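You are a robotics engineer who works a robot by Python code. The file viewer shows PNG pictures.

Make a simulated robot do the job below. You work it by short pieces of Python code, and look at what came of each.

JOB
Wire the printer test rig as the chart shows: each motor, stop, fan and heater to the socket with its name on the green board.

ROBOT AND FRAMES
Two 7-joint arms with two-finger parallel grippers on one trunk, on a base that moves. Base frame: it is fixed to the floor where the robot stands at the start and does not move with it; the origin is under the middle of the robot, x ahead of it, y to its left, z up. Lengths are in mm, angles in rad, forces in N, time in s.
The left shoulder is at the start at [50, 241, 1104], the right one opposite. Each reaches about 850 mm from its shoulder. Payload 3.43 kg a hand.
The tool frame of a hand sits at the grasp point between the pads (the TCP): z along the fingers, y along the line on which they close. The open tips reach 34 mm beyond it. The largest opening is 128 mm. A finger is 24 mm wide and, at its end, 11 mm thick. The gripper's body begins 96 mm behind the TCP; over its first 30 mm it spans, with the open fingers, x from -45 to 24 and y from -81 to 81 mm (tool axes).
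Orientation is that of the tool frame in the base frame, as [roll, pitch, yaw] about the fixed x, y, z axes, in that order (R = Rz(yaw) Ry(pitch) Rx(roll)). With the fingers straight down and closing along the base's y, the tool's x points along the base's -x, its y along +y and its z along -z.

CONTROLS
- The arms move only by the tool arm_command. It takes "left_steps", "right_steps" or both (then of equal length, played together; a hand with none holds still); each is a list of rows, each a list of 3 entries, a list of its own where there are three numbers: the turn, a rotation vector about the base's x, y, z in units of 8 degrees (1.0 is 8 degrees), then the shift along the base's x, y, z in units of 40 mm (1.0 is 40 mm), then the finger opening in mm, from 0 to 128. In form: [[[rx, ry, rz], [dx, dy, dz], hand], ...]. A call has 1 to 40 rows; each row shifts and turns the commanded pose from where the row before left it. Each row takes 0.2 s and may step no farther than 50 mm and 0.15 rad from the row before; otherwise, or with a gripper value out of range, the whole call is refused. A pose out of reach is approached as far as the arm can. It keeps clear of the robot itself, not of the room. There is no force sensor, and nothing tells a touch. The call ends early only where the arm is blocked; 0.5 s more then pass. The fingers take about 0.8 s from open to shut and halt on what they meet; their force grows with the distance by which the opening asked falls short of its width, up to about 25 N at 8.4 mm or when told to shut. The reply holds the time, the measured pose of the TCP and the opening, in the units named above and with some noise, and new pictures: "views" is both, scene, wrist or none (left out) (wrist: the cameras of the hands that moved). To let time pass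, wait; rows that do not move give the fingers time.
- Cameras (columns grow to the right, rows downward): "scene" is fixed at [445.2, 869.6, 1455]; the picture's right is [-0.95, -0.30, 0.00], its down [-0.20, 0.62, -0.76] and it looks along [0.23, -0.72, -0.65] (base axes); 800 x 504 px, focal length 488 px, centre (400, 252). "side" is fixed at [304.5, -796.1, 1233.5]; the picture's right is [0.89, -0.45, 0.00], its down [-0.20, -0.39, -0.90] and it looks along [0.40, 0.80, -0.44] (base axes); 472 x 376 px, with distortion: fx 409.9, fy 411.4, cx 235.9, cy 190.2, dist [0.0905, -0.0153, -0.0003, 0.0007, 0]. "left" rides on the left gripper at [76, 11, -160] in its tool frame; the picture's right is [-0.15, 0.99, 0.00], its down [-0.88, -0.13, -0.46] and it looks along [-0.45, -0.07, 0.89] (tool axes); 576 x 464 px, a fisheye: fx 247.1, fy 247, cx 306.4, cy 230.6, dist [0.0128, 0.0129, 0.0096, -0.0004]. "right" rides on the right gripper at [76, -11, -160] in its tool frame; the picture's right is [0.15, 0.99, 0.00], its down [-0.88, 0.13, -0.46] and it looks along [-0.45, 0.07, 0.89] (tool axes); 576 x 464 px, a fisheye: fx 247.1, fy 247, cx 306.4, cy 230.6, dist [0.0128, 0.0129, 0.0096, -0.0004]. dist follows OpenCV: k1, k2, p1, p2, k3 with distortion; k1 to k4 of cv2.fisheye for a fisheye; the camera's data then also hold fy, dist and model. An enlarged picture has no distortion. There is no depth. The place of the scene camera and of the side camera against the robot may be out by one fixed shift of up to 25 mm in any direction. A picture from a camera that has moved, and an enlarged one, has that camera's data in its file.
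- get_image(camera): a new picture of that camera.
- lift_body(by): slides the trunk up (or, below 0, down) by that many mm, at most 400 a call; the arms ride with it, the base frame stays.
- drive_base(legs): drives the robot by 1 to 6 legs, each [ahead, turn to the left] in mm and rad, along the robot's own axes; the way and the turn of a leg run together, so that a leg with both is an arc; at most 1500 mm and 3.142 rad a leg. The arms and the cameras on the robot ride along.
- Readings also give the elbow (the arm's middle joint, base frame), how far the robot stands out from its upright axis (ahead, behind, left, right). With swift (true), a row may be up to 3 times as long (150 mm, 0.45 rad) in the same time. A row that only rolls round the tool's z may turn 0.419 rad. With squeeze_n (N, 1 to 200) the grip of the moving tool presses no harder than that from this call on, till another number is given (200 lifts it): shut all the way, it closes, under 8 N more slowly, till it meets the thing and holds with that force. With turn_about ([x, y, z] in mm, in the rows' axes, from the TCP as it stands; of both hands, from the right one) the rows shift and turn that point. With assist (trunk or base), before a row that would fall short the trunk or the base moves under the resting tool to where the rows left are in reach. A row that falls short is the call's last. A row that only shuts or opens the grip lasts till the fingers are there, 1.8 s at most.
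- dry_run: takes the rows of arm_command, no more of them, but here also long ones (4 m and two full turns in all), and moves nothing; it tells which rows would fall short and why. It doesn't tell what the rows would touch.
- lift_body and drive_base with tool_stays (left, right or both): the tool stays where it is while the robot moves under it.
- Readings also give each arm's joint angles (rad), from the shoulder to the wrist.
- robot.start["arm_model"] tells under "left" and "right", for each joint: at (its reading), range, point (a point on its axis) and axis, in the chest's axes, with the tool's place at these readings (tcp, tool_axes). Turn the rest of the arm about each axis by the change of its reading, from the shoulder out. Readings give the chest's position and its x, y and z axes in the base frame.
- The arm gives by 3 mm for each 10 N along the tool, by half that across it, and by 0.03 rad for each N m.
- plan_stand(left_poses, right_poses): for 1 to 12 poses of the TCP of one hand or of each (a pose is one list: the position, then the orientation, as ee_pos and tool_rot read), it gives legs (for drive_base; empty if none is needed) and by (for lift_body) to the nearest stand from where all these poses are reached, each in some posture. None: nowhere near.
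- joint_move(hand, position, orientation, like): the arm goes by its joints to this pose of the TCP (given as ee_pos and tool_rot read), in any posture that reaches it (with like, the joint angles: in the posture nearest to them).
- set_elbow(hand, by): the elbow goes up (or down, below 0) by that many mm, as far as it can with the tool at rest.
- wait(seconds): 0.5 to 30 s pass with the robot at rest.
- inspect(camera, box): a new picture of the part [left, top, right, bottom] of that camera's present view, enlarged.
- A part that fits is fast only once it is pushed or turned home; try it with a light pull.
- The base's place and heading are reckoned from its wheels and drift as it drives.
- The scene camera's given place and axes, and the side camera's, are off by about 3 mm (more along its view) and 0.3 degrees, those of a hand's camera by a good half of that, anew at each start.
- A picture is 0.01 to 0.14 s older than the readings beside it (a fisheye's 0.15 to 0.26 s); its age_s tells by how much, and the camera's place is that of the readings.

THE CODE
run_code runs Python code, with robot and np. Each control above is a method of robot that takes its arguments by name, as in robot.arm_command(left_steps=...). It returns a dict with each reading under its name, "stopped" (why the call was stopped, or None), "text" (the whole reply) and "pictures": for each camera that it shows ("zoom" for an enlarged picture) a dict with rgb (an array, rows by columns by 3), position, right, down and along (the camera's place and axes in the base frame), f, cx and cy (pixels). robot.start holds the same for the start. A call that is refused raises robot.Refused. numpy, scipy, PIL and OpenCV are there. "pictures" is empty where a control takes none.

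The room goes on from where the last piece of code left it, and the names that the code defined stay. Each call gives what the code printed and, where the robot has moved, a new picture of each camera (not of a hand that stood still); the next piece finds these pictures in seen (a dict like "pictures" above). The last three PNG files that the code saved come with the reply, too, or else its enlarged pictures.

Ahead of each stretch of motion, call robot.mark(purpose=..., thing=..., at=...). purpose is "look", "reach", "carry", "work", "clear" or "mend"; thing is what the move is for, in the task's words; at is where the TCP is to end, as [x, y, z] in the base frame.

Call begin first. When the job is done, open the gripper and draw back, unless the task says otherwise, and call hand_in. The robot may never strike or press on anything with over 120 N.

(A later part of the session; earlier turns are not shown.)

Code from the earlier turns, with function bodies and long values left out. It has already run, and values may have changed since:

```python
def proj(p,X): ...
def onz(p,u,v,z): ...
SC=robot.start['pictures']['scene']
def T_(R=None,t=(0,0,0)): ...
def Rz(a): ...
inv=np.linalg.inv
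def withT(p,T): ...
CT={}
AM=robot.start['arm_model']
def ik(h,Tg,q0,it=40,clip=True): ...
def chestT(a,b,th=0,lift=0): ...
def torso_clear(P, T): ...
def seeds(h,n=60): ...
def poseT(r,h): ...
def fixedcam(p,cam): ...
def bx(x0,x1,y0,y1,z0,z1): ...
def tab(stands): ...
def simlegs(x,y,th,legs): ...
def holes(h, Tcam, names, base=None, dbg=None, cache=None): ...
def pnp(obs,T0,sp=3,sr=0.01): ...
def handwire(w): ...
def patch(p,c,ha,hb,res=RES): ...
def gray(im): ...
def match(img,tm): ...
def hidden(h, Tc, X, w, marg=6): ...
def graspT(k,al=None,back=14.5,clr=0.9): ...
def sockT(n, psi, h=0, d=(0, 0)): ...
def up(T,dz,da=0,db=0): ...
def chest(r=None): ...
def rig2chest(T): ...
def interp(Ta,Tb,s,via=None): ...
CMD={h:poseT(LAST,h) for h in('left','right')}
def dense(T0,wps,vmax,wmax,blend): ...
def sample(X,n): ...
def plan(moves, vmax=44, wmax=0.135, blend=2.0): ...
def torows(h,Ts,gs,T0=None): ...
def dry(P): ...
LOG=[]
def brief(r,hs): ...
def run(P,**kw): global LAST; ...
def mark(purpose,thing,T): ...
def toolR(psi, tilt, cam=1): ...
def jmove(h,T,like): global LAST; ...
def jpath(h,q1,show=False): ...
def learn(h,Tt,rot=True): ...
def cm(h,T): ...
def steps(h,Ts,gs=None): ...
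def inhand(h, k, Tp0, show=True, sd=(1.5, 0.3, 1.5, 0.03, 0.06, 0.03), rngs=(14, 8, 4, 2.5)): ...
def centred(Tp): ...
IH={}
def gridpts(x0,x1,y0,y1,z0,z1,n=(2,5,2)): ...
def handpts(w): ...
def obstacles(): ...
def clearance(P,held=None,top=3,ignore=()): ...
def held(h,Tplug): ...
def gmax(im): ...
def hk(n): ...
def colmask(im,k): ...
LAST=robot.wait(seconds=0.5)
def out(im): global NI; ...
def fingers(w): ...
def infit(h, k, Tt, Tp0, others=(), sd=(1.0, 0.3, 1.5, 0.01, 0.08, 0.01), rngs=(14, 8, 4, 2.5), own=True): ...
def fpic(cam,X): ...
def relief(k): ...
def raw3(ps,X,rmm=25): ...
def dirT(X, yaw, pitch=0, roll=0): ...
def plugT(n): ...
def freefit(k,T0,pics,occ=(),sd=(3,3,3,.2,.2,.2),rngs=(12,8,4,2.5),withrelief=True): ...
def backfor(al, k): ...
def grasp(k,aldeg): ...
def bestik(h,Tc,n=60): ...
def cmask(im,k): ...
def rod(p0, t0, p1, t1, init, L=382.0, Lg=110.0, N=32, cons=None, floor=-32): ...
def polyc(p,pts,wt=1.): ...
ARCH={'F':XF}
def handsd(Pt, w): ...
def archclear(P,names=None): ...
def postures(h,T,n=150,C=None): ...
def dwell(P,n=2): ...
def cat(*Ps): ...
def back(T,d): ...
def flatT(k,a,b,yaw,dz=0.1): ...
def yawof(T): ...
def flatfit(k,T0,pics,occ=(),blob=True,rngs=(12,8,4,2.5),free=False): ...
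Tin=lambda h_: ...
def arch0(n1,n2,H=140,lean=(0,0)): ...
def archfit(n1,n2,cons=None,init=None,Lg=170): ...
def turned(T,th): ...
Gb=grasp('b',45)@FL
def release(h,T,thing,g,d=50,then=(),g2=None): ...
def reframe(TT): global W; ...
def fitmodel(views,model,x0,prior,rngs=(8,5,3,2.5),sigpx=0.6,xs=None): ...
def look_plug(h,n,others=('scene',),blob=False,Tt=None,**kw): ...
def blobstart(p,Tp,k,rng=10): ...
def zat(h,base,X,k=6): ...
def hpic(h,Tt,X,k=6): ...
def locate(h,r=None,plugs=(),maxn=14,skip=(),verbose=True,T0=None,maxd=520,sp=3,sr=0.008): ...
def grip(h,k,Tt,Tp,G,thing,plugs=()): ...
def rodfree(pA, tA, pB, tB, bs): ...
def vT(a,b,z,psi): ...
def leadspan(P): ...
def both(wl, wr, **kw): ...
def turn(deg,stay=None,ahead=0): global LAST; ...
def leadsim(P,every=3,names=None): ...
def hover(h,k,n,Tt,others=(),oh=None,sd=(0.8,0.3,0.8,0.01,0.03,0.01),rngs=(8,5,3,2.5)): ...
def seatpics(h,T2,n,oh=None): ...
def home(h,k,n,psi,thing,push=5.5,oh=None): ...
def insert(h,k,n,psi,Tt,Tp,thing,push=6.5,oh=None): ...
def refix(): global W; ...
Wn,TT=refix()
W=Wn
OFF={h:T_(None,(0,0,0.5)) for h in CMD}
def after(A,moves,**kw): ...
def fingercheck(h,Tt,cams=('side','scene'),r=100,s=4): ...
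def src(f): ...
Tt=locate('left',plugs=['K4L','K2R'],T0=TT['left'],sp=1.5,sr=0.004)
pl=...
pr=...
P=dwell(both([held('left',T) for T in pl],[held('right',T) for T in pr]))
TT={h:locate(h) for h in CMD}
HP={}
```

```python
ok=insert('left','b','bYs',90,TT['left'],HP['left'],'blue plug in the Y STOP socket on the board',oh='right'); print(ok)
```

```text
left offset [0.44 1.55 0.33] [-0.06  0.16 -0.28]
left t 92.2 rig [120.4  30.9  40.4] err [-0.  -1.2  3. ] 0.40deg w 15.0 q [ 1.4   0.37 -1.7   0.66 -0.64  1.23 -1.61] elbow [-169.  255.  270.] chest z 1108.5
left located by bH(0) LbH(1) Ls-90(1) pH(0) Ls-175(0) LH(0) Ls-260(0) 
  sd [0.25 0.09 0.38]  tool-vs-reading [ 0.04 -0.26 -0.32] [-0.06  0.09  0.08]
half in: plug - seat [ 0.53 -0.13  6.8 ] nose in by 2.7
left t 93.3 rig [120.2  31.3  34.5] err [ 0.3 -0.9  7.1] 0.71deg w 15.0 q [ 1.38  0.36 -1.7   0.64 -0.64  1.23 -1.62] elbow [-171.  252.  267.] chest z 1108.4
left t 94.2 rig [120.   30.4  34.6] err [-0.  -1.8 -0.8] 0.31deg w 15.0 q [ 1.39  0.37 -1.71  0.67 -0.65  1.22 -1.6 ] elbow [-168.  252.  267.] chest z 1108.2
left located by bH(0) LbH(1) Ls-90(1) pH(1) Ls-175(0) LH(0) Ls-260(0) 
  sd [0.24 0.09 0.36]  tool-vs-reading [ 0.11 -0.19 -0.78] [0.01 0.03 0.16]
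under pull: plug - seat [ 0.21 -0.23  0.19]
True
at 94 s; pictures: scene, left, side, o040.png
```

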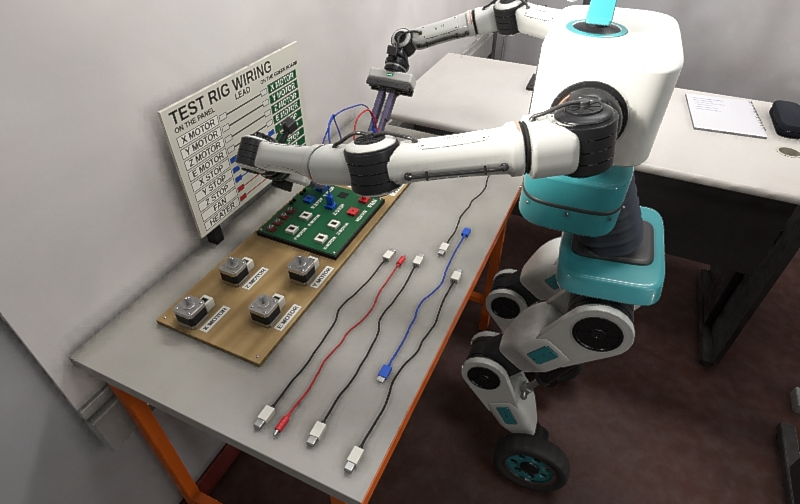

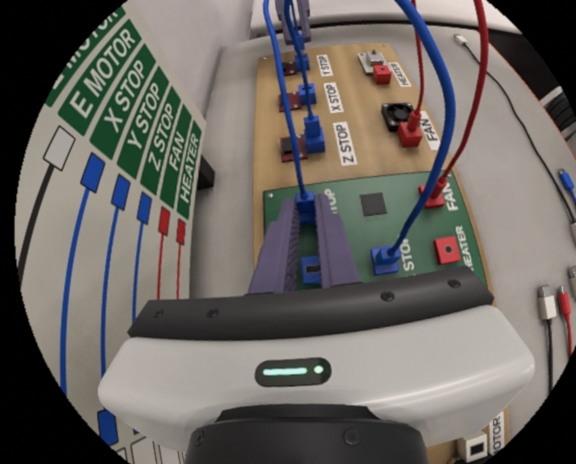

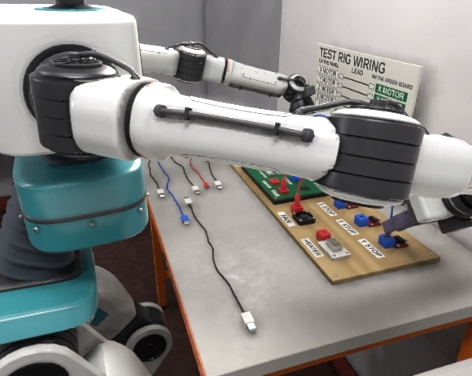

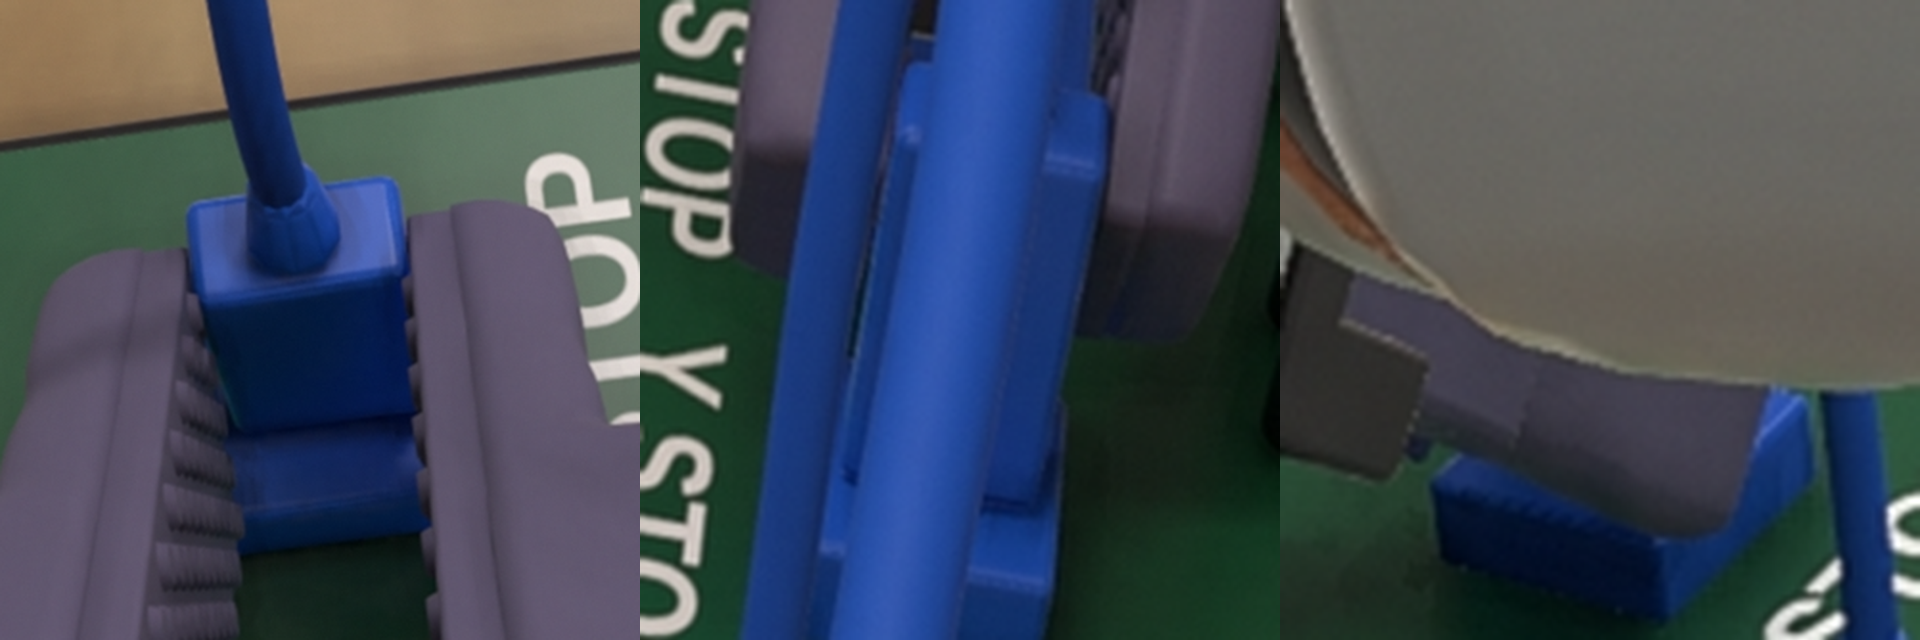

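```python
TT['right']=locate('right')
ok=insert('right','b','pYs',-90,TT['right'],HP['right'],'blue plug in the Y STOP socket on the panel',oh='left'); print(ok)
```

```text
right located by pH(1) Ls-175(1) LH(1) Ls-90(1) LF(0) bH(0) LbYs(0) LbF(1) LbZs(1) 
  sd [0.22 0.15 0.38]  tool-vs-reading [ 0.5  -0.6   0.33] [-0.06  0.06  0.02]
right offset [0.12 1.39 1.33] [0.13 0.01 0.2 ]
right t 95.7 rig [ 105.5 -289.4   38.4] err [ 0.1 -1.4  1.8] 0.32deg w 14.7 q [ 1.46  0.75 -1.84  0.96 -0.54  1.16 -1.66] elbow [-173. -519.  290.] chest z 1108.4
right located by pH(1) Ls-175(1) LH(1) Ls-90(0) LF(1) bH(0) bEm(1) LbYs(0) LbF(1) LbXs(1) LbZs(0) 
  sd [0.19 0.15 0.35]  tool-vs-reading [-0.45 -0.33 -1.24] [0.03 0.05 0.02]
half in: plug - seat [-0.07 -0.16  5.57] nose in by 3.9
right t 96.8 rig [ 104.5 -289.8   31.7] err [-1.  -1.9  5.1] 0.52deg w 14.7 q [ 1.44  0.74 -1.84  0.94 -0.53  1.16 -1.68] elbow [-174. -516.  289.] chest z 1107.9
right t 97.7 rig [ 104.6 -289.3   32.1] err [-0.9 -1.4 -2.5] 0.39deg w 14.7 q [ 1.45  0.74 -1.84  0.96 -0.55  1.15 -1.66] elbow [-174. -518.  290.] chest z 1108.9
right located by pH(1) Ls-175(1) LH(1) Ls-90(1) LF(0) bH(0) LbYs(0) LbF(1) LbXs(1) LbZs(0) 
  sd [0.2  0.15 0.34]  tool-vs-reading [ 0.89 -0.07 -0.61] [0.06 0.16 0.17]
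under pull: plug - seat [ 0.28 -0.01 -0.27]
True
at 98 s; pictures: scene, right, side, o041.png
```

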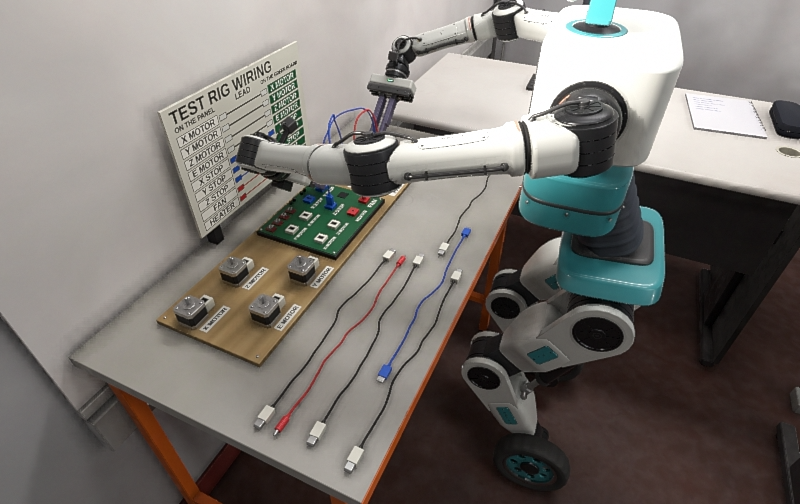

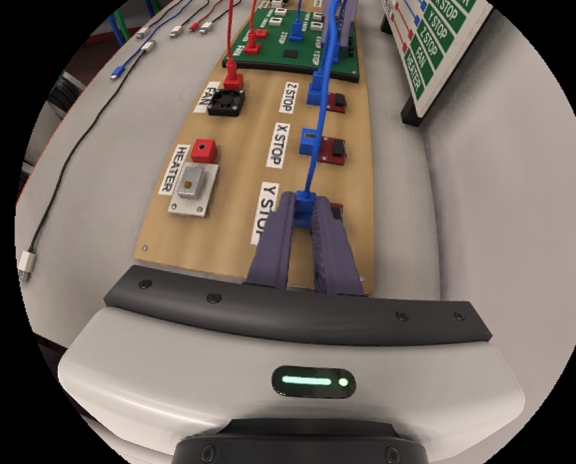

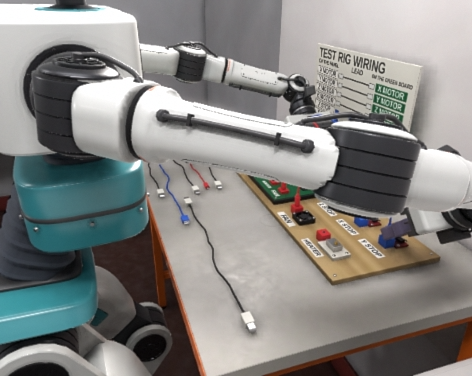

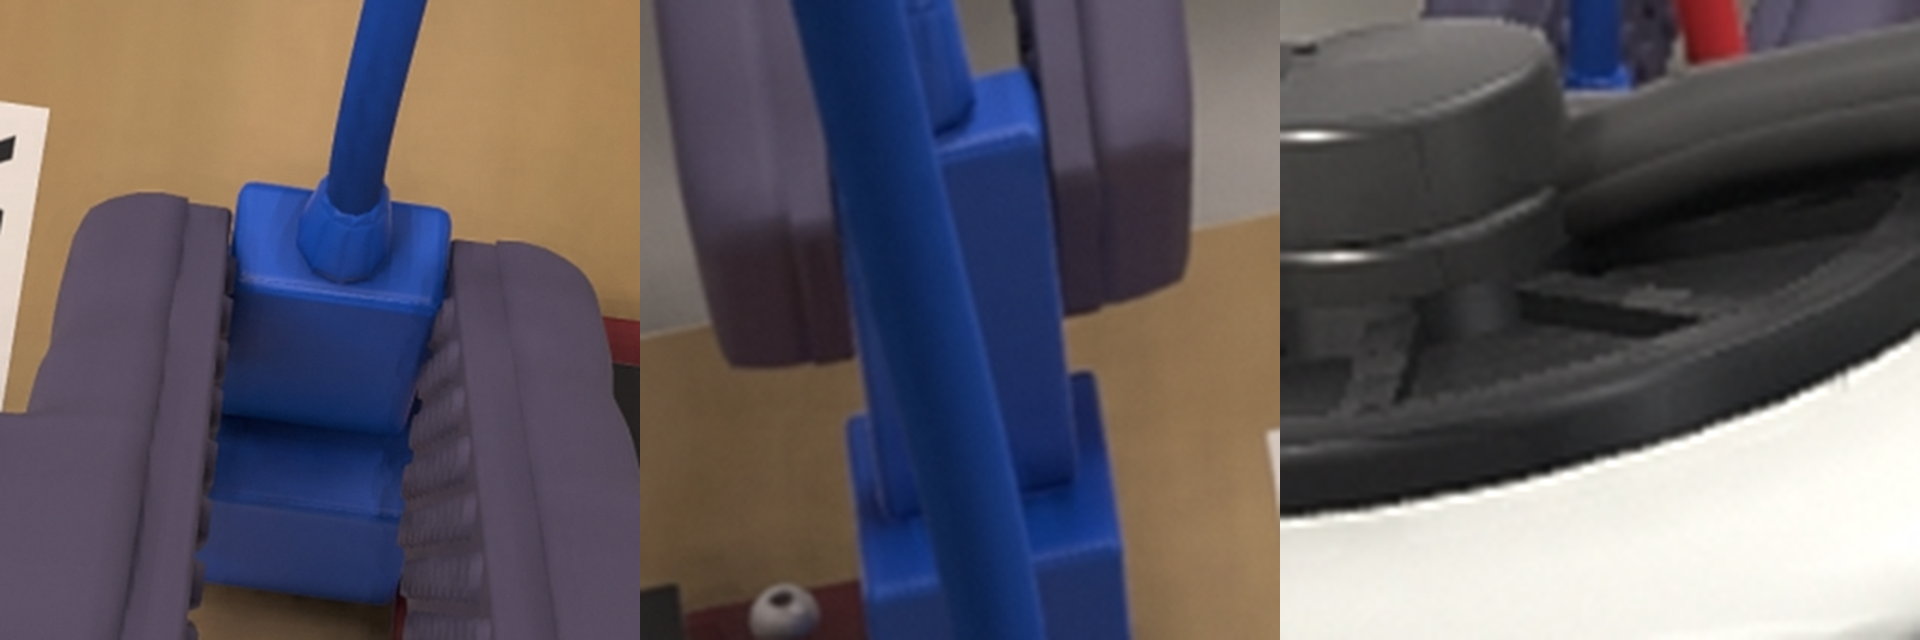

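```python
ARCH['Ys']=archfit('bYs','pYs'); print(np.round(ARCH['Ys'][::4]))
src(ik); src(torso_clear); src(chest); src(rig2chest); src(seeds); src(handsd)
for h in CMD: print(h,np.round(np.array(AM[h]['range']),2).tolist())
C0=inv(W)@chest(); print(np.round(C0,3)); print(LAST['text'])
```

```text
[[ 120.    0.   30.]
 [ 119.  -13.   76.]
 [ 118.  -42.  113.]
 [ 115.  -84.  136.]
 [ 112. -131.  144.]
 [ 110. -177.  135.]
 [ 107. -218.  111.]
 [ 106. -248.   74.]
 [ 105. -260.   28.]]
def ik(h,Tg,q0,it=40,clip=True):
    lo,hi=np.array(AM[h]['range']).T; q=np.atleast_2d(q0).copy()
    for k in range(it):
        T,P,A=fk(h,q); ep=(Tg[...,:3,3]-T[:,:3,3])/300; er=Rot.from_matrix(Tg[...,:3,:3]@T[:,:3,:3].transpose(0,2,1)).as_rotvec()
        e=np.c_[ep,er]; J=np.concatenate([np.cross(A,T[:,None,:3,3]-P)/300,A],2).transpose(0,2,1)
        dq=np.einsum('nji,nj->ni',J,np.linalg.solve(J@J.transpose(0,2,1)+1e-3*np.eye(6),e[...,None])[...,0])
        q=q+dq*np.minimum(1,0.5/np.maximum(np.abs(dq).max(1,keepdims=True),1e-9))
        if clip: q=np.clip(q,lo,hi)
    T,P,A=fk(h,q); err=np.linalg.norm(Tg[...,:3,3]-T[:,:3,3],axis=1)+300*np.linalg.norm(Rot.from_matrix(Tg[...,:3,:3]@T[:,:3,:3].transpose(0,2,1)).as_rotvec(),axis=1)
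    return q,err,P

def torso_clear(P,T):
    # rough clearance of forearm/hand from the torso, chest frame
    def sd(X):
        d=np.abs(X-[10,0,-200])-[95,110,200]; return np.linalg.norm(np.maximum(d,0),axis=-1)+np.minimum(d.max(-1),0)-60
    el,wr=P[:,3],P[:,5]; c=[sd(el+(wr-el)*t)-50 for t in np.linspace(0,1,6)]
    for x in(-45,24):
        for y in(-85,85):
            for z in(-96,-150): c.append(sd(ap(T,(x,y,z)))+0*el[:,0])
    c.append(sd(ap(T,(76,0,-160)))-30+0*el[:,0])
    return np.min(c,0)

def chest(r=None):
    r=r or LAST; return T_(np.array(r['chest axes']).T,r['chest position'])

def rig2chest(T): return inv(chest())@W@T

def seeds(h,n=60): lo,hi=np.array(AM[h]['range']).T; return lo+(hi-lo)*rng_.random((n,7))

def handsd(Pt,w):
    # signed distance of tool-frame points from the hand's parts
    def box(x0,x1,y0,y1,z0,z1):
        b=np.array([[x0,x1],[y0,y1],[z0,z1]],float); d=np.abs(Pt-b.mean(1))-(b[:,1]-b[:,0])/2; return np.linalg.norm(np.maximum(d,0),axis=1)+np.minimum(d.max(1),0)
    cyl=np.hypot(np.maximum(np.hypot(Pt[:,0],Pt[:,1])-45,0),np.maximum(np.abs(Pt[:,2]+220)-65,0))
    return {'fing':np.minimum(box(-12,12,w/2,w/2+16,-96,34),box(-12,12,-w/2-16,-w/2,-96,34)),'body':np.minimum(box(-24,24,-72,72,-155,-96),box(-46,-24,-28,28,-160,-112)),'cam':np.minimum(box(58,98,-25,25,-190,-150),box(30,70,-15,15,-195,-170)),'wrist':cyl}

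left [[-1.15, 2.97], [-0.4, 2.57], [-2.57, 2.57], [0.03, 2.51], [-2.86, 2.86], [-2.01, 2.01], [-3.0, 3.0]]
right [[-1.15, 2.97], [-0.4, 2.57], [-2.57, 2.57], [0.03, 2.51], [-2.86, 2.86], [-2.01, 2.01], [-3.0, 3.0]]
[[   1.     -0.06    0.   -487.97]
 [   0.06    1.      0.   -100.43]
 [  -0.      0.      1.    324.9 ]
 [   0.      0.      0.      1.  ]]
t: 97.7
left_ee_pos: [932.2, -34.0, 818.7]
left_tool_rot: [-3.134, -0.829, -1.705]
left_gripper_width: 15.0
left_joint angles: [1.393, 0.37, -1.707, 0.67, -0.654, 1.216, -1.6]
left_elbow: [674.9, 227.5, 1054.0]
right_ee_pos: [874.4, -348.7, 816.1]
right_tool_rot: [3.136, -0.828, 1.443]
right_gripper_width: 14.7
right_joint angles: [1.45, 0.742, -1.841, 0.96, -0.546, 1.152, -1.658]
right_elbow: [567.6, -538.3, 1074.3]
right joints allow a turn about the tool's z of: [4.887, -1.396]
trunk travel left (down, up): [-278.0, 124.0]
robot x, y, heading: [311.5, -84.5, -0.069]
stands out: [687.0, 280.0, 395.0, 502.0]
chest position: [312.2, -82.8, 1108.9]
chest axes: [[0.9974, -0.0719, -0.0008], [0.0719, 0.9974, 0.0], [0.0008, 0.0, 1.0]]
at 98 s; pictures: none, as the robot has not moved
```

```python
def best(h,T,C,n=120,q0=None):
    Tc=inv(C)@T; q,err,P=ik(h,Tc,seeds(h,n) if q0 is None else q0); lo,hi=np.array(AM[h]['range']).T
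    mg=np.minimum(q-lo,hi-q).min(1); tc=torso_clear(P,Tc); ok=(err<1)&(q[:,1]<1.9)&(P[:,3,2]>-240)&(q[:,5]>0)&(tc>0)
    if not ok.any(): return None
    i=np.nonzero(ok)[0][np.argmax(mg[ok])]; return round(mg[i],2),q[i].round(2),round(tc[i])
def stand(th,ahead=0,dz=0,C=None):
    C=C0 if C is None else C
    return T_(None,(0,0,dz))@C@T_(None,(ahead,0,0))@T_(Rz(np.radians(th)))
GL=flatT('b',-254.6,416.5,90)@Gb; GR=flatT('b',-254.2,-26.7,-90)@Gb
for th,ah,dz in [(0,0,0),(0,0,100),(15,0,0),(15,0,80),(22,0,0),(22,0,80),(30,0,0),(22,-40,0),(30,-40,0),(35,-60,0)]:
    C=stand(th,ah,dz); print(th,ah,dz,'L',best('left',GL,C),'R',best('right',GR,C))
```

```text
0 0 0 L (np.float64(0.13), array([ 1.28,  1.37, -1.97,  2.38, -2.5 ,  1.87, -0.47]), 131) R None
0 0 100 L (np.float64(0.28), array([ 1.28,  1.12, -2.29,  2.12, -2.55,  1.64, -0.22]), 131) R None
15 0 0 L (np.float64(0.26), array([ 1.63,  0.89, -2.26,  2.19, -2.3 ,  1.75, -0.44]), 136) R None
15 0 80 L (np.float64(0.26), array([ 1.44,  0.78, -2.31,  2.01, -2.41,  1.63, -0.34]), 136) R None
22 0 0 L (np.float64(0.26), array([ 1.58,  0.74, -2.16,  2.09, -2.29,  1.74, -0.52]), 143) R (np.float64(0.01), array([ 1.62, -0.39, -2.16,  1.33, -1.  ,  1.7 ,  0.44]), 31)
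22 0 80 L (np.float64(0.36), array([ 1.39,  0.67, -2.19,  1.91, -2.42,  1.64, -0.46]), 143) R (np.float64(0.07), array([ 1.13, -0.3 , -1.92,  1.14, -1.55,  1.93,  0.45]), 31)
30 0 0 L (np.float64(0.24), array([ 1.49,  0.6 , -2.02,  1.96, -2.34,  1.77, -0.66]), 155) R (np.float64(0.23), array([ 1.51, -0.17, -2.03,  1.47, -1.12,  1.76,  0.61]), 39)
22 -40 0 L (np.float64(0.34), array([ 1.66,  0.62, -2.23,  1.95, -2.19,  1.64, -0.53]), 175) R (np.float64(0.11), array([ 1.52, -0.29, -2.06,  1.27, -1.17,  1.83,  0.39]), 68)
30 -40 0 L (np.float64(0.33), array([ 1.56,  0.48, -2.08,  1.81, -2.24,  1.67, -0.67]), 180) R (np.float64(0.26), array([ 1.57, -0.14, -2.1 ,  1.42, -1.09,  1.74,  0.48]), 73)
35 -60 0 L (np.float64(0.4), array([ 1.57,  0.3 , -2.08,  1.64, -2.2 ,  1.61, -0.75]), 187) R (np.float64(0.32), array([ 1.68, -0.08, -2.24,  1.49, -0.98,  1.61,  0.44]), 90)
at 98 s; pictures: none, as the robot has not moved
```

```python
prev=None
for r in LOG:
    x=r.get('robot x, y, heading')
    if x is not None and (prev is None or abs(x[2]-prev[2])>0.02 or abs(x[0]-prev[0])>10):
        print(r['t'],x,r['stopped'],r['text'].split('\n')[0][:400]); 
    prev=x if x is not None else prev
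print(np.round(W,3))
z=robot.inspect(camera='scene',box=[340,230,680,504])['pictures']['zoom']['rgb']; out(z)
```

```text
6.5 [312.4, -85.3, -0.139] None t: 6.5
50.3 [310.4, -82.7, 0.318] stopped in leg 1: the robot was blocked (the scanner: something stands in the base's way); the commanded pose is now the measured one t: 50.3
64.1 [311.4, -84.5, -0.069] None t: 64.1
[[  0.99   0.13   0.   809.18]
 [ -0.13   0.99   0.   -48.05]
 [  0.     0.     1.   784.  ]
 [  0.     0.     0.     1.  ]]
at 98 s; pictures: o042.png
```

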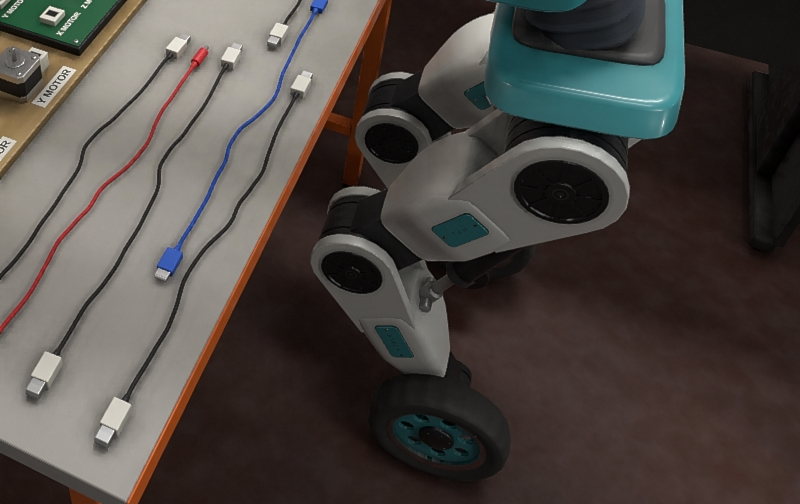

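```python
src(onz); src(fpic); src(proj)
p=fpic('scene',np.array([-450,-300,-784.]))
print(p.keys())
```

```text
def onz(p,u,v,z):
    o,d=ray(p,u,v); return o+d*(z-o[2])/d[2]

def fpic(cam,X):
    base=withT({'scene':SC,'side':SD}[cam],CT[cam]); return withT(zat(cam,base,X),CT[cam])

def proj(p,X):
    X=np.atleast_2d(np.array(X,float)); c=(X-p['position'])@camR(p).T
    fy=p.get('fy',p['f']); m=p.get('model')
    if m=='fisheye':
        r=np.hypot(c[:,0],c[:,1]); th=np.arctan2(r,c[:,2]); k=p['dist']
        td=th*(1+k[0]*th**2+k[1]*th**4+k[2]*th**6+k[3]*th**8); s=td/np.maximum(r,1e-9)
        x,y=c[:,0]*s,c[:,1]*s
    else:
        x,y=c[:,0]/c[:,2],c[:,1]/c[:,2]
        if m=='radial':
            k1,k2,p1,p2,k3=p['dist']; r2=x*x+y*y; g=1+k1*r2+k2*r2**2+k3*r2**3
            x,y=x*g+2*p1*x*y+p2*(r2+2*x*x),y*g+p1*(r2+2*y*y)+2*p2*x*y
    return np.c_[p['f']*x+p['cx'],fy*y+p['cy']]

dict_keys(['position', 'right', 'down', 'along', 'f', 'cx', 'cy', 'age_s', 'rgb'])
at 98 s; pictures: 752_zoom.png
```

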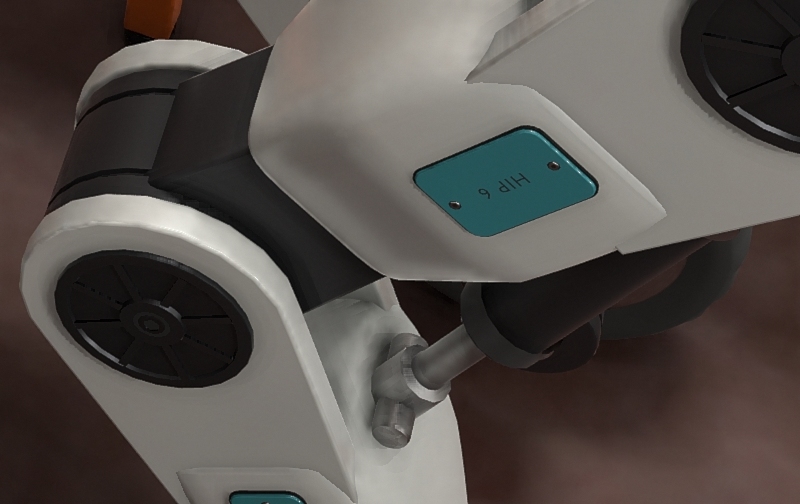

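```python
S=withT(SC,CT['scene'])
zf=lambda u,v:(340+u*340/800,230+v*274/644*644/504) 
def full(u,v): return 340+u*(340/800)*1.0, 230+v*(274/504)
# the zoom kept the aspect: get its camera data instead
zp=robot.inspect(camera='scene',box=[340,230,680,504])['pictures']['zoom']
Z=withT(zp,CT['scene'])
for n,(u,v),zz in [('table leg foot',(350,184),-784),('desk foot',(762,248),-784),('desk foot far',(762,75),-760),('left wheel hub',(437,437),-784+100),('left wheel hub',(437,437),-784+120),('left knee',(350,272),-784+330),('right knee',(392,143),-784+330),('right wheel rear',(528,258),-784+110)]:
    print(n,np.round(onz(Z,u,v,zz)))
print(zp['rgb'].shape)
```

```text
table leg foot [-259. -403. -784.]
desk foot [-1037.  -587.  -784.]
desk foot far [-1033. -1103.  -760.]
left wheel hub [-546.  106. -684.]
left wheel hub [-545.  117. -664.]
left knee [-361.   42. -454.]
right knee [-347. -235. -454.]
right wheel rear [-616. -278. -674.]
(504, 800, 3)
at 98 s; pictures: 753_zoom.png
```

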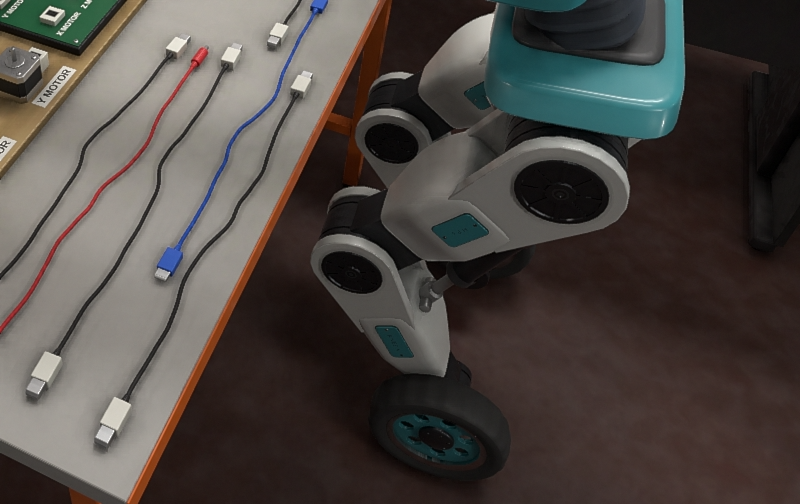

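```python
def arcT(ahead,deg):
    t=np.radians(deg)
    if abs(t)<1e-6: return T_(None,(ahead,0,0))
    r=ahead/t; return T_(Rz(t),(r*np.sin(t),r*(1-np.cos(t)),0))
def baseT():
    x,y,t=LAST['robot x, y, heading']; return inv(W)@T_(Rz(t),(x,y,W[2,3]))
B0=baseT(); AH,TH=-60,32; Bn=B0@arcT(AH,TH); pre=lambda T:B0@inv(Bn)@T
print(np.round(Bn[:3,3]),np.degrees(np.arctan2(Bn[1,0],Bn[0,0])))
def toolAt(X,psi,tilt,cam=1): return T_(toolR(psi,tilt,cam),X)
print(np.round(GL,2)); print(np.round(toolR(90,-45,1),2))
SL=held('left',sockT('bYs',90)); SR=held('right',sockT('pYs',-90))
L1=toolAt((-250,385,95),105,5); R1=toolAt((-250,-25,75),-80,-12)
print(np.round(pre(L1)[:3,3]),np.round(pre(R1)[:3,3]))
A={**steps('left',[SL,SL],[0,27]),**steps('right',[SR,SR],[0,24])}
B=after(A,{'left':dict(w=[cm('left',back(SL,55)),up(back(SL,100),5,-10,40),pre(L1)],g=[27,24,24]),'right':dict(w=[cm('right',back(SR,50)),up(back(SR,75),0,-110,-5),pre(R1)],g=24)})
PA=cat(A,B); archclear(PA); clearance(PA)
PB=after(PA,{'right':dict(w=[pre(up(GR,20)),pre(GR),pre(toolAt((-254,-10,30),-90,-7))],g=24)})
PC=after(cat(PA,PB),{'left':dict(w=[pre(up(GL,20)),pre(GL)],g=24)})
dry(cat(PA,PB,PC))
```

```text
[-544. -122.    0.] 35.67680814311914
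[[   0.     -1.      0.   -254.6 ]
 [  -0.71   -0.      0.71  382.44]
 [  -0.71   -0.     -0.71   -0.77]
 [   0.      0.      0.      1.  ]]
[[-0.   -1.    0.  ]
 [-0.71  0.    0.71]
 [-0.71  0.   -0.71]]
[ 30. 172.  95.] [-187. -176.   75.]
near arches {('l', 'Ys', 'fing'): (9, 0), ('l', 'Zs', 'fing'): (29, 4), ('r', 'Ys', 'fing'): (6, 0)}
clearance {'l body': (30.5, 'chart', 0), 'l cam': (71.0, 'chart', 0), 'l wrist': (57.9, 'chart', 0), 'l fing': (-2.6, 'plug bYs', 0), 'r body': (94.7, 'chart', 0), 'r cam': (109.3, 'chart', 0), 'r wrist': (136.6, 'desk', 1), 'r fing': (-2.4, 'plug pYs', 0)}
  between hands 188
rows 38 | every row is in reach
at 98 s; pictures: scene, side
```

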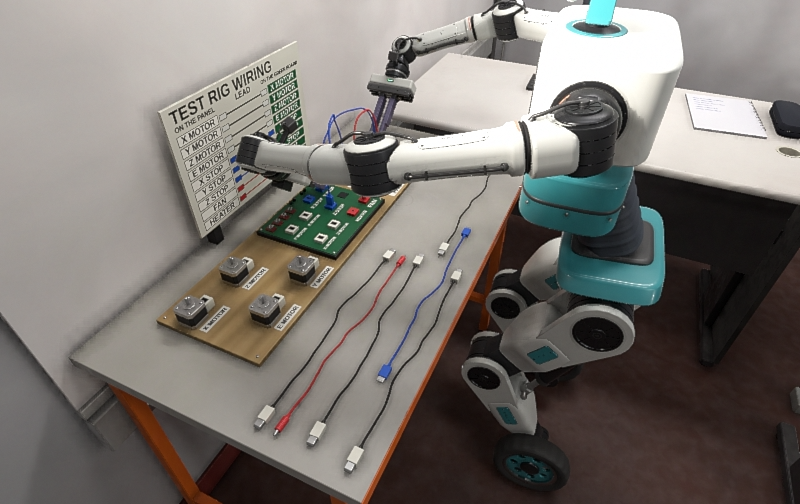

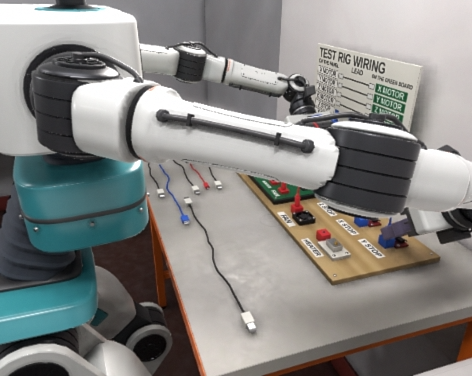

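```python
mark('clear','blue lead of the Y STOP',pre(R1))
run(PA)
mark('reach','last blue lead, for the X STOP',R1)
r=turn(TH,ahead=AH); print(r['stopped'])
print(np.round(baseT()[:3,3]))
for h in CMD: print(h,np.round(inv(W)@CMD[h],2))
```

```text
left t 101.8 rig [ 30.6 170.6  95.1] err [ 0.6 -1.4  0.1] 0.21deg w 24.0 q [ 1.88  0.67 -2.04  1.4  -1.19  1.32 -1.31] elbow [-217.  335.  389.] chest z 1104.7
right t 101.8 rig [-188.  -175.9   71.8] err [-0.5 -0.1 -3.2] 0.36deg w 23.9 q [ 2.03  0.29 -2.06  2.14 -1.24  1.24  0.5 ] elbow [-145. -395.  445.] chest z 1104.7
left t 103.9 rig [-248.5  386.1   95.6] err [0. 0. 0.] 0.00deg w 24.0 q [ 1.88  0.67 -2.04  1.4  -1.19  1.32 -1.31] elbow [-551.  395.  388.] chest z 1105.1
right t 103.9 rig [-249.1  -24.    73.2] err [0. 0. 0.] 0.00deg w 23.9 q [ 2.03  0.3  -2.06  2.14 -1.24  1.25  0.51] elbow [ -96. -186.  444.] chest z 1105.1
heading in rig 35.8 [-543.54 -120.18  321.1 ]
None
[-547. -123.    0.]
left [[   0.26   -0.97    0.03 -248.55]
 [  -0.96   -0.26   -0.08  386.07]
 [   0.09   -0.     -1.     95.6 ]
 [   0.      0.      0.      1.  ]]
right [[  -0.17    0.99    0.04 -249.1 ]
 [   0.96    0.17   -0.2   -24.03]
 [  -0.21    0.     -0.98   73.2 ]
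 [   0.      0.      0.      1.  ]]
at 104 s; pictures: scene, right, left, side
```

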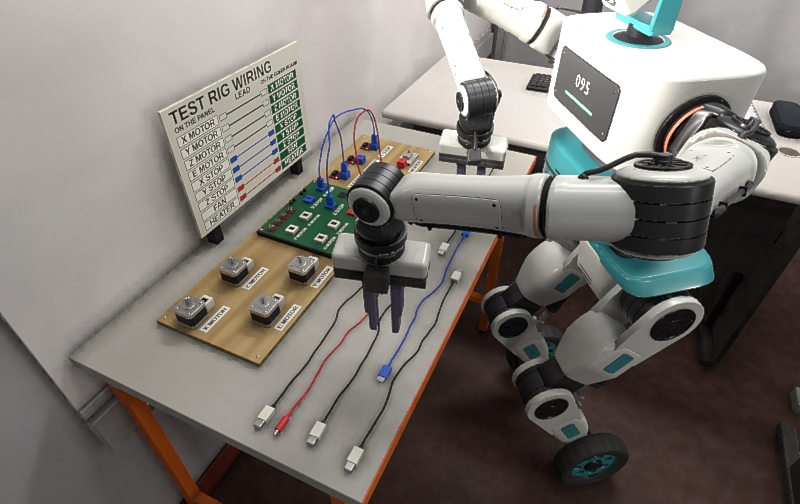

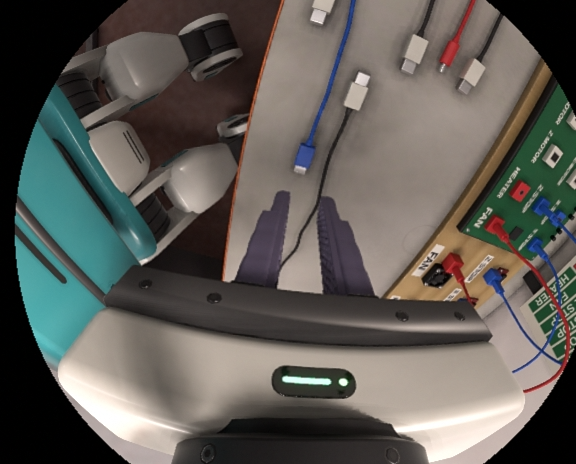

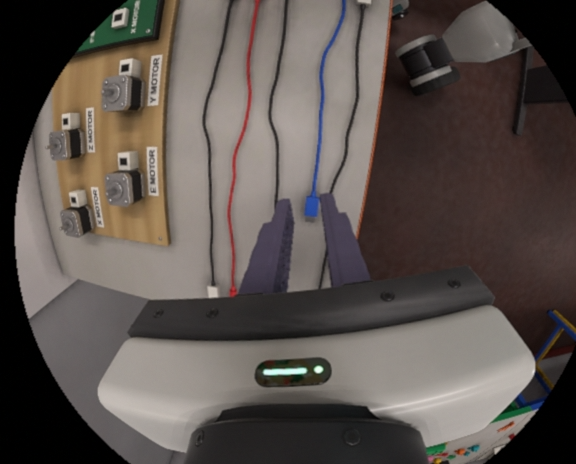

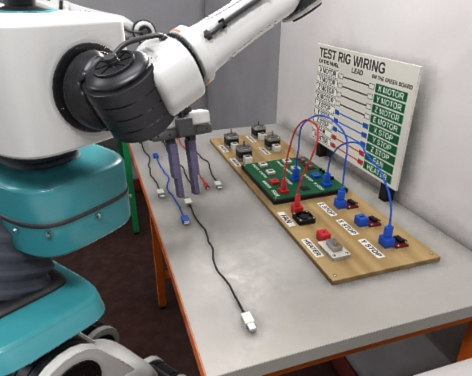

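```python
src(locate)
Wn,TT=refix()
for h in CMD: print(h,(inv(Wn)@poseT(LAST,h))[:3,3]-TT[h][:3,3])
```

```text
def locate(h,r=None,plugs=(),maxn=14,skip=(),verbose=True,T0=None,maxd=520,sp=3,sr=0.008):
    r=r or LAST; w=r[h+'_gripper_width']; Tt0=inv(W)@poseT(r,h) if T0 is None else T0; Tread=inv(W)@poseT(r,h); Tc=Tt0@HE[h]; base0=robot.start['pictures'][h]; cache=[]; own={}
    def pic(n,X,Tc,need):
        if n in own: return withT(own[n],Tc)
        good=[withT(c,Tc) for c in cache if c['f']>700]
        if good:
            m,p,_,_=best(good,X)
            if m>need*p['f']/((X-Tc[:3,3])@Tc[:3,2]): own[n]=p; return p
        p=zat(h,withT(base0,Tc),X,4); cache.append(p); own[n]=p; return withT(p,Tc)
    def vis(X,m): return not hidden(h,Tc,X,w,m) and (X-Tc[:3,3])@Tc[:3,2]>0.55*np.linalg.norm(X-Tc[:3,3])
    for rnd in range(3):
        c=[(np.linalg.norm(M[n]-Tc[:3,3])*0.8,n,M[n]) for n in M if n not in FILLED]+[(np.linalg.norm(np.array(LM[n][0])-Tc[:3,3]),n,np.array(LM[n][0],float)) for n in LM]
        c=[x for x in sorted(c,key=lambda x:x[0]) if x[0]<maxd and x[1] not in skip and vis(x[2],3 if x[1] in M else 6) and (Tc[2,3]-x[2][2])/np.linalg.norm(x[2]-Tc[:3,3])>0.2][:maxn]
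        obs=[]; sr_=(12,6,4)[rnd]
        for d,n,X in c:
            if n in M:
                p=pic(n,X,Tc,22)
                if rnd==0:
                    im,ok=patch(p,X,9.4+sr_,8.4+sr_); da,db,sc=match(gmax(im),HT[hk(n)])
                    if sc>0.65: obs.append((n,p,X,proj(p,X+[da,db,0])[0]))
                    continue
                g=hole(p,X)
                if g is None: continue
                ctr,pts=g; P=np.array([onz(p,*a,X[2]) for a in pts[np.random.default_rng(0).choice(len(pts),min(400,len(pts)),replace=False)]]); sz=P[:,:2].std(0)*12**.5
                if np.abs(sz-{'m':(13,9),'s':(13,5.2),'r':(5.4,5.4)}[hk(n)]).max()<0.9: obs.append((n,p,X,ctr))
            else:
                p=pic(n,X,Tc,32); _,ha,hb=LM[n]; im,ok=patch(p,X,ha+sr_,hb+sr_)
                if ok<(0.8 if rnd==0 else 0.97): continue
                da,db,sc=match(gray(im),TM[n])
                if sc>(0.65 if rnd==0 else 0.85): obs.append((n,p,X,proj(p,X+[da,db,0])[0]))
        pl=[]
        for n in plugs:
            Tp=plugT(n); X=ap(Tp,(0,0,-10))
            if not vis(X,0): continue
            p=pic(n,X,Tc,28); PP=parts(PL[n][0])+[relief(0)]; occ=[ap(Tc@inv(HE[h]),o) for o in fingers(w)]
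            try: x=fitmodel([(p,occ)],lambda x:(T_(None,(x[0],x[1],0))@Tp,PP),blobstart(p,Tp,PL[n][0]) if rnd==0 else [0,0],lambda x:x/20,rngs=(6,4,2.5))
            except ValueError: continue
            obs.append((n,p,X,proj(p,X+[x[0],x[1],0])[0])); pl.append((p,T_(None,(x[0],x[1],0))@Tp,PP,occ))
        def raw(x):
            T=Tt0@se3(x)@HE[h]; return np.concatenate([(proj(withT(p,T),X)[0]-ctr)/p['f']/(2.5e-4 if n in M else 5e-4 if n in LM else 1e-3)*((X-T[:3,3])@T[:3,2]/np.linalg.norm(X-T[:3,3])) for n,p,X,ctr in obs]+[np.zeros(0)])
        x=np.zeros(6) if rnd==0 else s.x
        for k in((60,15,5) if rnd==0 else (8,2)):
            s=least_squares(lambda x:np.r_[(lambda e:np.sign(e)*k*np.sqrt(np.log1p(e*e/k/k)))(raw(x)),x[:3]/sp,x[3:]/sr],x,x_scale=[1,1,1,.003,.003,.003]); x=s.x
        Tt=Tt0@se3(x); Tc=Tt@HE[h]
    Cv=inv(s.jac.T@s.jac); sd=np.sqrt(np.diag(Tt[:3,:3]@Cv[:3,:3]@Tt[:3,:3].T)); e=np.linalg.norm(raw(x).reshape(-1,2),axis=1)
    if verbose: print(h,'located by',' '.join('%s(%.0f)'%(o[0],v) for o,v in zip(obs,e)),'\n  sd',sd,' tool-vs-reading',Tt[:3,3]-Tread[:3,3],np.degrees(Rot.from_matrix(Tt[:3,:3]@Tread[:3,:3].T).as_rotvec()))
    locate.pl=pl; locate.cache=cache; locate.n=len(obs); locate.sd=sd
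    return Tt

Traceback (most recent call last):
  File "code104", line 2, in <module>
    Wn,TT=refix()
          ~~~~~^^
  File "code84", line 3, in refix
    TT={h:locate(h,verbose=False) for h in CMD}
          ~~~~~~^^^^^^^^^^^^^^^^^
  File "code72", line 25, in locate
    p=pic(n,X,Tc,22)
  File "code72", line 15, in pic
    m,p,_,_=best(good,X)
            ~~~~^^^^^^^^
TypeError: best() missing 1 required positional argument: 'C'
at 104 s; pictures: 762_zoom.png, 763_zoom.png, 764_zoom.png
```

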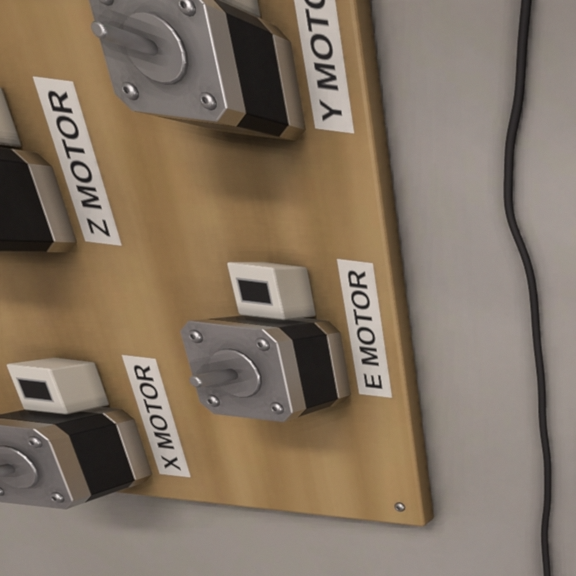

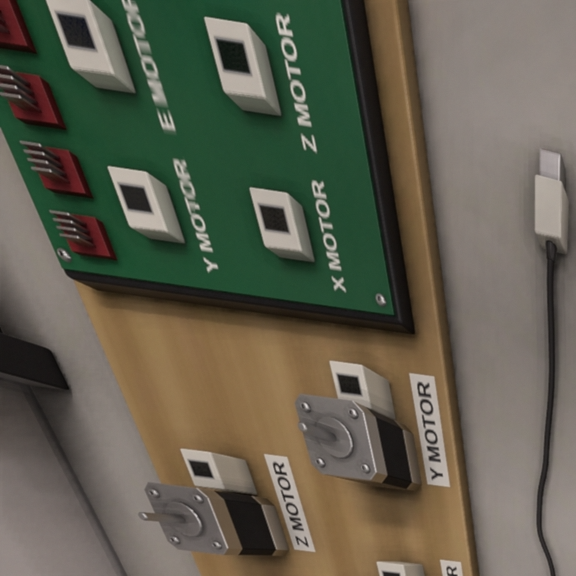

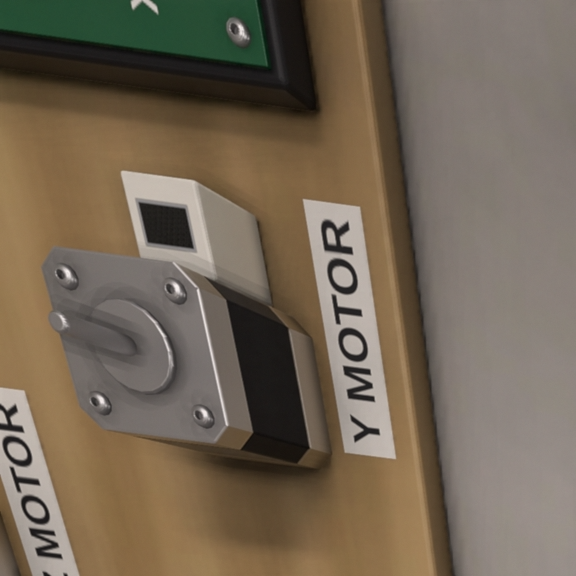

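```python
import linecache, re, types, ast
armbest=best
def fnsrc(name):
    res=[]
    for k,v in linecache.cache.items():
        if k.startswith('code') and len(v)==4:
            txt=''.join(v[2])
            try: tree=ast.parse(txt)
            except Exception: continue
            for nd in tree.body:
                if isinstance(nd,ast.FunctionDef) and nd.name==name: res.append((int(re.sub(r'\D','',k)),ast.get_source_segment(txt,nd)))
    return sorted(res)
for k,s_ in fnsrc('best'): print(k,s_)
def gnames(co):
    import dis
    o={i.argval for i in dis.get_instructions(co) if i.opname=='LOAD_GLOBAL'}
    for c in co.co_consts:
        if isinstance(c,types.CodeType): o|=gnames(c)
    return o
USED={}
for n,f in list(globals().items()):
    if isinstance(f,types.FunctionType) and f.__code__.co_filename.startswith('code'):
        for g_ in gnames(f.__code__): USED.setdefault(g_,[]).append(n)
mine='S Z A B P C B0 Bn pre stand L1 R1 SL SR GL GR AH TH zf full p z s s2 pl pr HP C0 src PA PB PC arcT baseT toolAt zp prev x r t ok Tt Tp time th ah dz u v zz n h f X k re ast types'.split()
print({m:USED[m] for m in mine if m in USED})
print(sorted(k for k in USED if k not in dir(__builtins__)))
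```

```text
8 def best(ps,X):
    b=None
    for p in ps:
        u,v=proj(p,X)[0]; h,w=p['rgb'].shape[:2]; m=min(u,v,w-u,h-v)
        if b is None or m>b[0]: b=(m,p,u,v)
    return b
98 def best(h,T,C,n=120,q0=None):
    Tc=inv(C)@T; q,err,P=ik(h,Tc,seeds(h,n) if q0 is None else q0); lo,hi=np.array(AM[h]['range']).T
    mg=np.minimum(q-lo,hi-q).min(1); tc=torso_clear(P,Tc); ok=(err<1)&(q[:,1]<1.9)&(P[:,3,2]>-240)&(q[:,5]>0)&(tc>0)
    if not ok.any(): return None
    i=np.nonzero(ok)[0][np.argmax(mg[ok])]; return round(mg[i],2),q[i].round(2),round(tc[i])
{'Z': ['zoom'], 'A': ['res'], 'B0': ['pre'], 'Bn': ['pre'], 'C0': ['stand'], 'h': ['res'], 're': ['fnsrc'], 'ast': ['fnsrc'], 'types': ['gnames']}
['A', 'ALPHA', 'AM', 'ARCH', 'B0', 'Bn', 'C0', 'CMD', 'CT', 'ConvexHull', 'DIM', 'Exception', 'FC', 'FILLED', 'GRIP', 'HE', 'HT', 'IH', 'Image', 'LAST', 'LM', 'LOG', 'M', 'NI', 'OFF', 'PL', 'RES', 'Rot', 'RuntimeError', 'Ry', 'Rz', 'SC', 'SD', 'TM', 'T_', 'ValueError', 'W', 'W0', 'Z', 'ZT', '_i', 'abs', 'any', 'ap', 'arch0', 'archclear', 'ast', 'back', 'backfor', 'best', 'bestik', 'blobstart', 'boxe', 'brief', 'bx', 'camR', 'camT', 'cat', 'centred', 'chest', 'chestT', 'circ', 'cm', 'colmask', 'crop', 'cv2', 'dense', 'dict', 'dirT', 'draw', 'dry', 'edges', 'enumerate', 'fingers', 'fitmodel', 'fitmulti', 'fk', 'flatT', 'flatfit', 'float', 'fpic', 'freefit', 'fz', 'gmax', 'gnames', 'graspT', 'gray', 'gridpts', 'h', 'handpts', 'handsd', 'handwire', 'held', 'hidden', 'hk', 'hole', 'home', 'hpic', 'hull2', 'ik', 'infit', 'inhand', 'insert', 'int', 'interp', 'inv', 'isinstance', 'iter', 'learn', 'least_squares', 'len', 'lieT', 'linecache', 'list', 'locate', 'map', 'mark', 'match', 'max', 'min', 'mo', 'ndi', 'next', 'np', 'obstacles', 'onz', 'out', 'parts', 'patch', 'plan', 'plugT',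 'pnp', 'poseT', 'print', 'proj', 'qs', 'range', 'raw3', 'ray', 'rbox', 're', 'relief', 'rig2chest', 'ring', 'rng_', 'robot', 'rod', 'round', 'run', 'sample', 'se3', 'seatpics', 'seeds', 'seen', 'set', 'showfit', 'sil', 'sockT', 'sorted', 'steps', 'str', 'sv', 'ticks', 'toolR', 'torows', 'torso_clear', 'tri', 'tuple', 'types', 'up', 'view', 'withT', 'yawof', 'zat', 'zip', 'zq']
at 104 s; pictures: none, as the robot has not moved
```

```python
exec(fnsrc('best')[0][1])
print(fnsrc('zoom')[-1][1])
Wn,TT=refix()
for h in CMD: print(h,(inv(Wn)@poseT(LAST,h))[:3,3]-TT[h][:3,3])
out(np.zeros((8,8,3),np.uint8))
```

```text
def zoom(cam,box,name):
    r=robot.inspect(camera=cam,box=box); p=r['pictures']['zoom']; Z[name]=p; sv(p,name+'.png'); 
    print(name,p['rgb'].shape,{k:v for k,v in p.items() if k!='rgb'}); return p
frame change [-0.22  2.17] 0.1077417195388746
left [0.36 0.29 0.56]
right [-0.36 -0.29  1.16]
at 104 s; pictures: o043.png
```

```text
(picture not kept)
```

```python
Z={}
W=Wn
for h in CMD: OFF[h]=np.eye(4)
OFF['right'][:3,3]=(0,0,1.0)
P=dwell(plan({'right':dict(w=[cm('right',up(GR,20))],g=24)})); clearance(P); t=dry(P); assert 'every row' in t
mark('reach','right plug of the blue lead for the X STOP',GR)
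run(P)
Tt,Tp=look_plug('right','B2R',others=('side',),plugs=['K4R','K4L'])
```

```text
clearance {'r body': (104.1, 'table', 6), 'r cam': (85.0, 'table', 6), 'r wrist': (139.5, 'table', 8), 'r fing': (20.9, 'table', 6)}
  between hands 114
rows 9 | every row is in reach
right t 105.8 rig [-253.4    8.2   20.2] err [ 0.9  0.7 -0. ] 0.16deg w 23.9 q [ 1.71 -0.17 -2.19  1.4  -0.95  1.7   0.39] elbow [-156.  -59.  346.] chest z 1105.1
right located by LbF(0) LF(0) K4R(0) K4L(0) 
  sd [0.18 0.32 0.35]  tool-vs-reading [-0.82 -0.75 -0.54] [ 0.05 -0.04 -0.13]
plug at [-254.25  -27.3   -29.68] yaw -89.8 pitch -0.5 roll -0.0
moved by [-0.02 -0.6   0.26]
at 106 s; pictures: scene, right, side, o044.png
```

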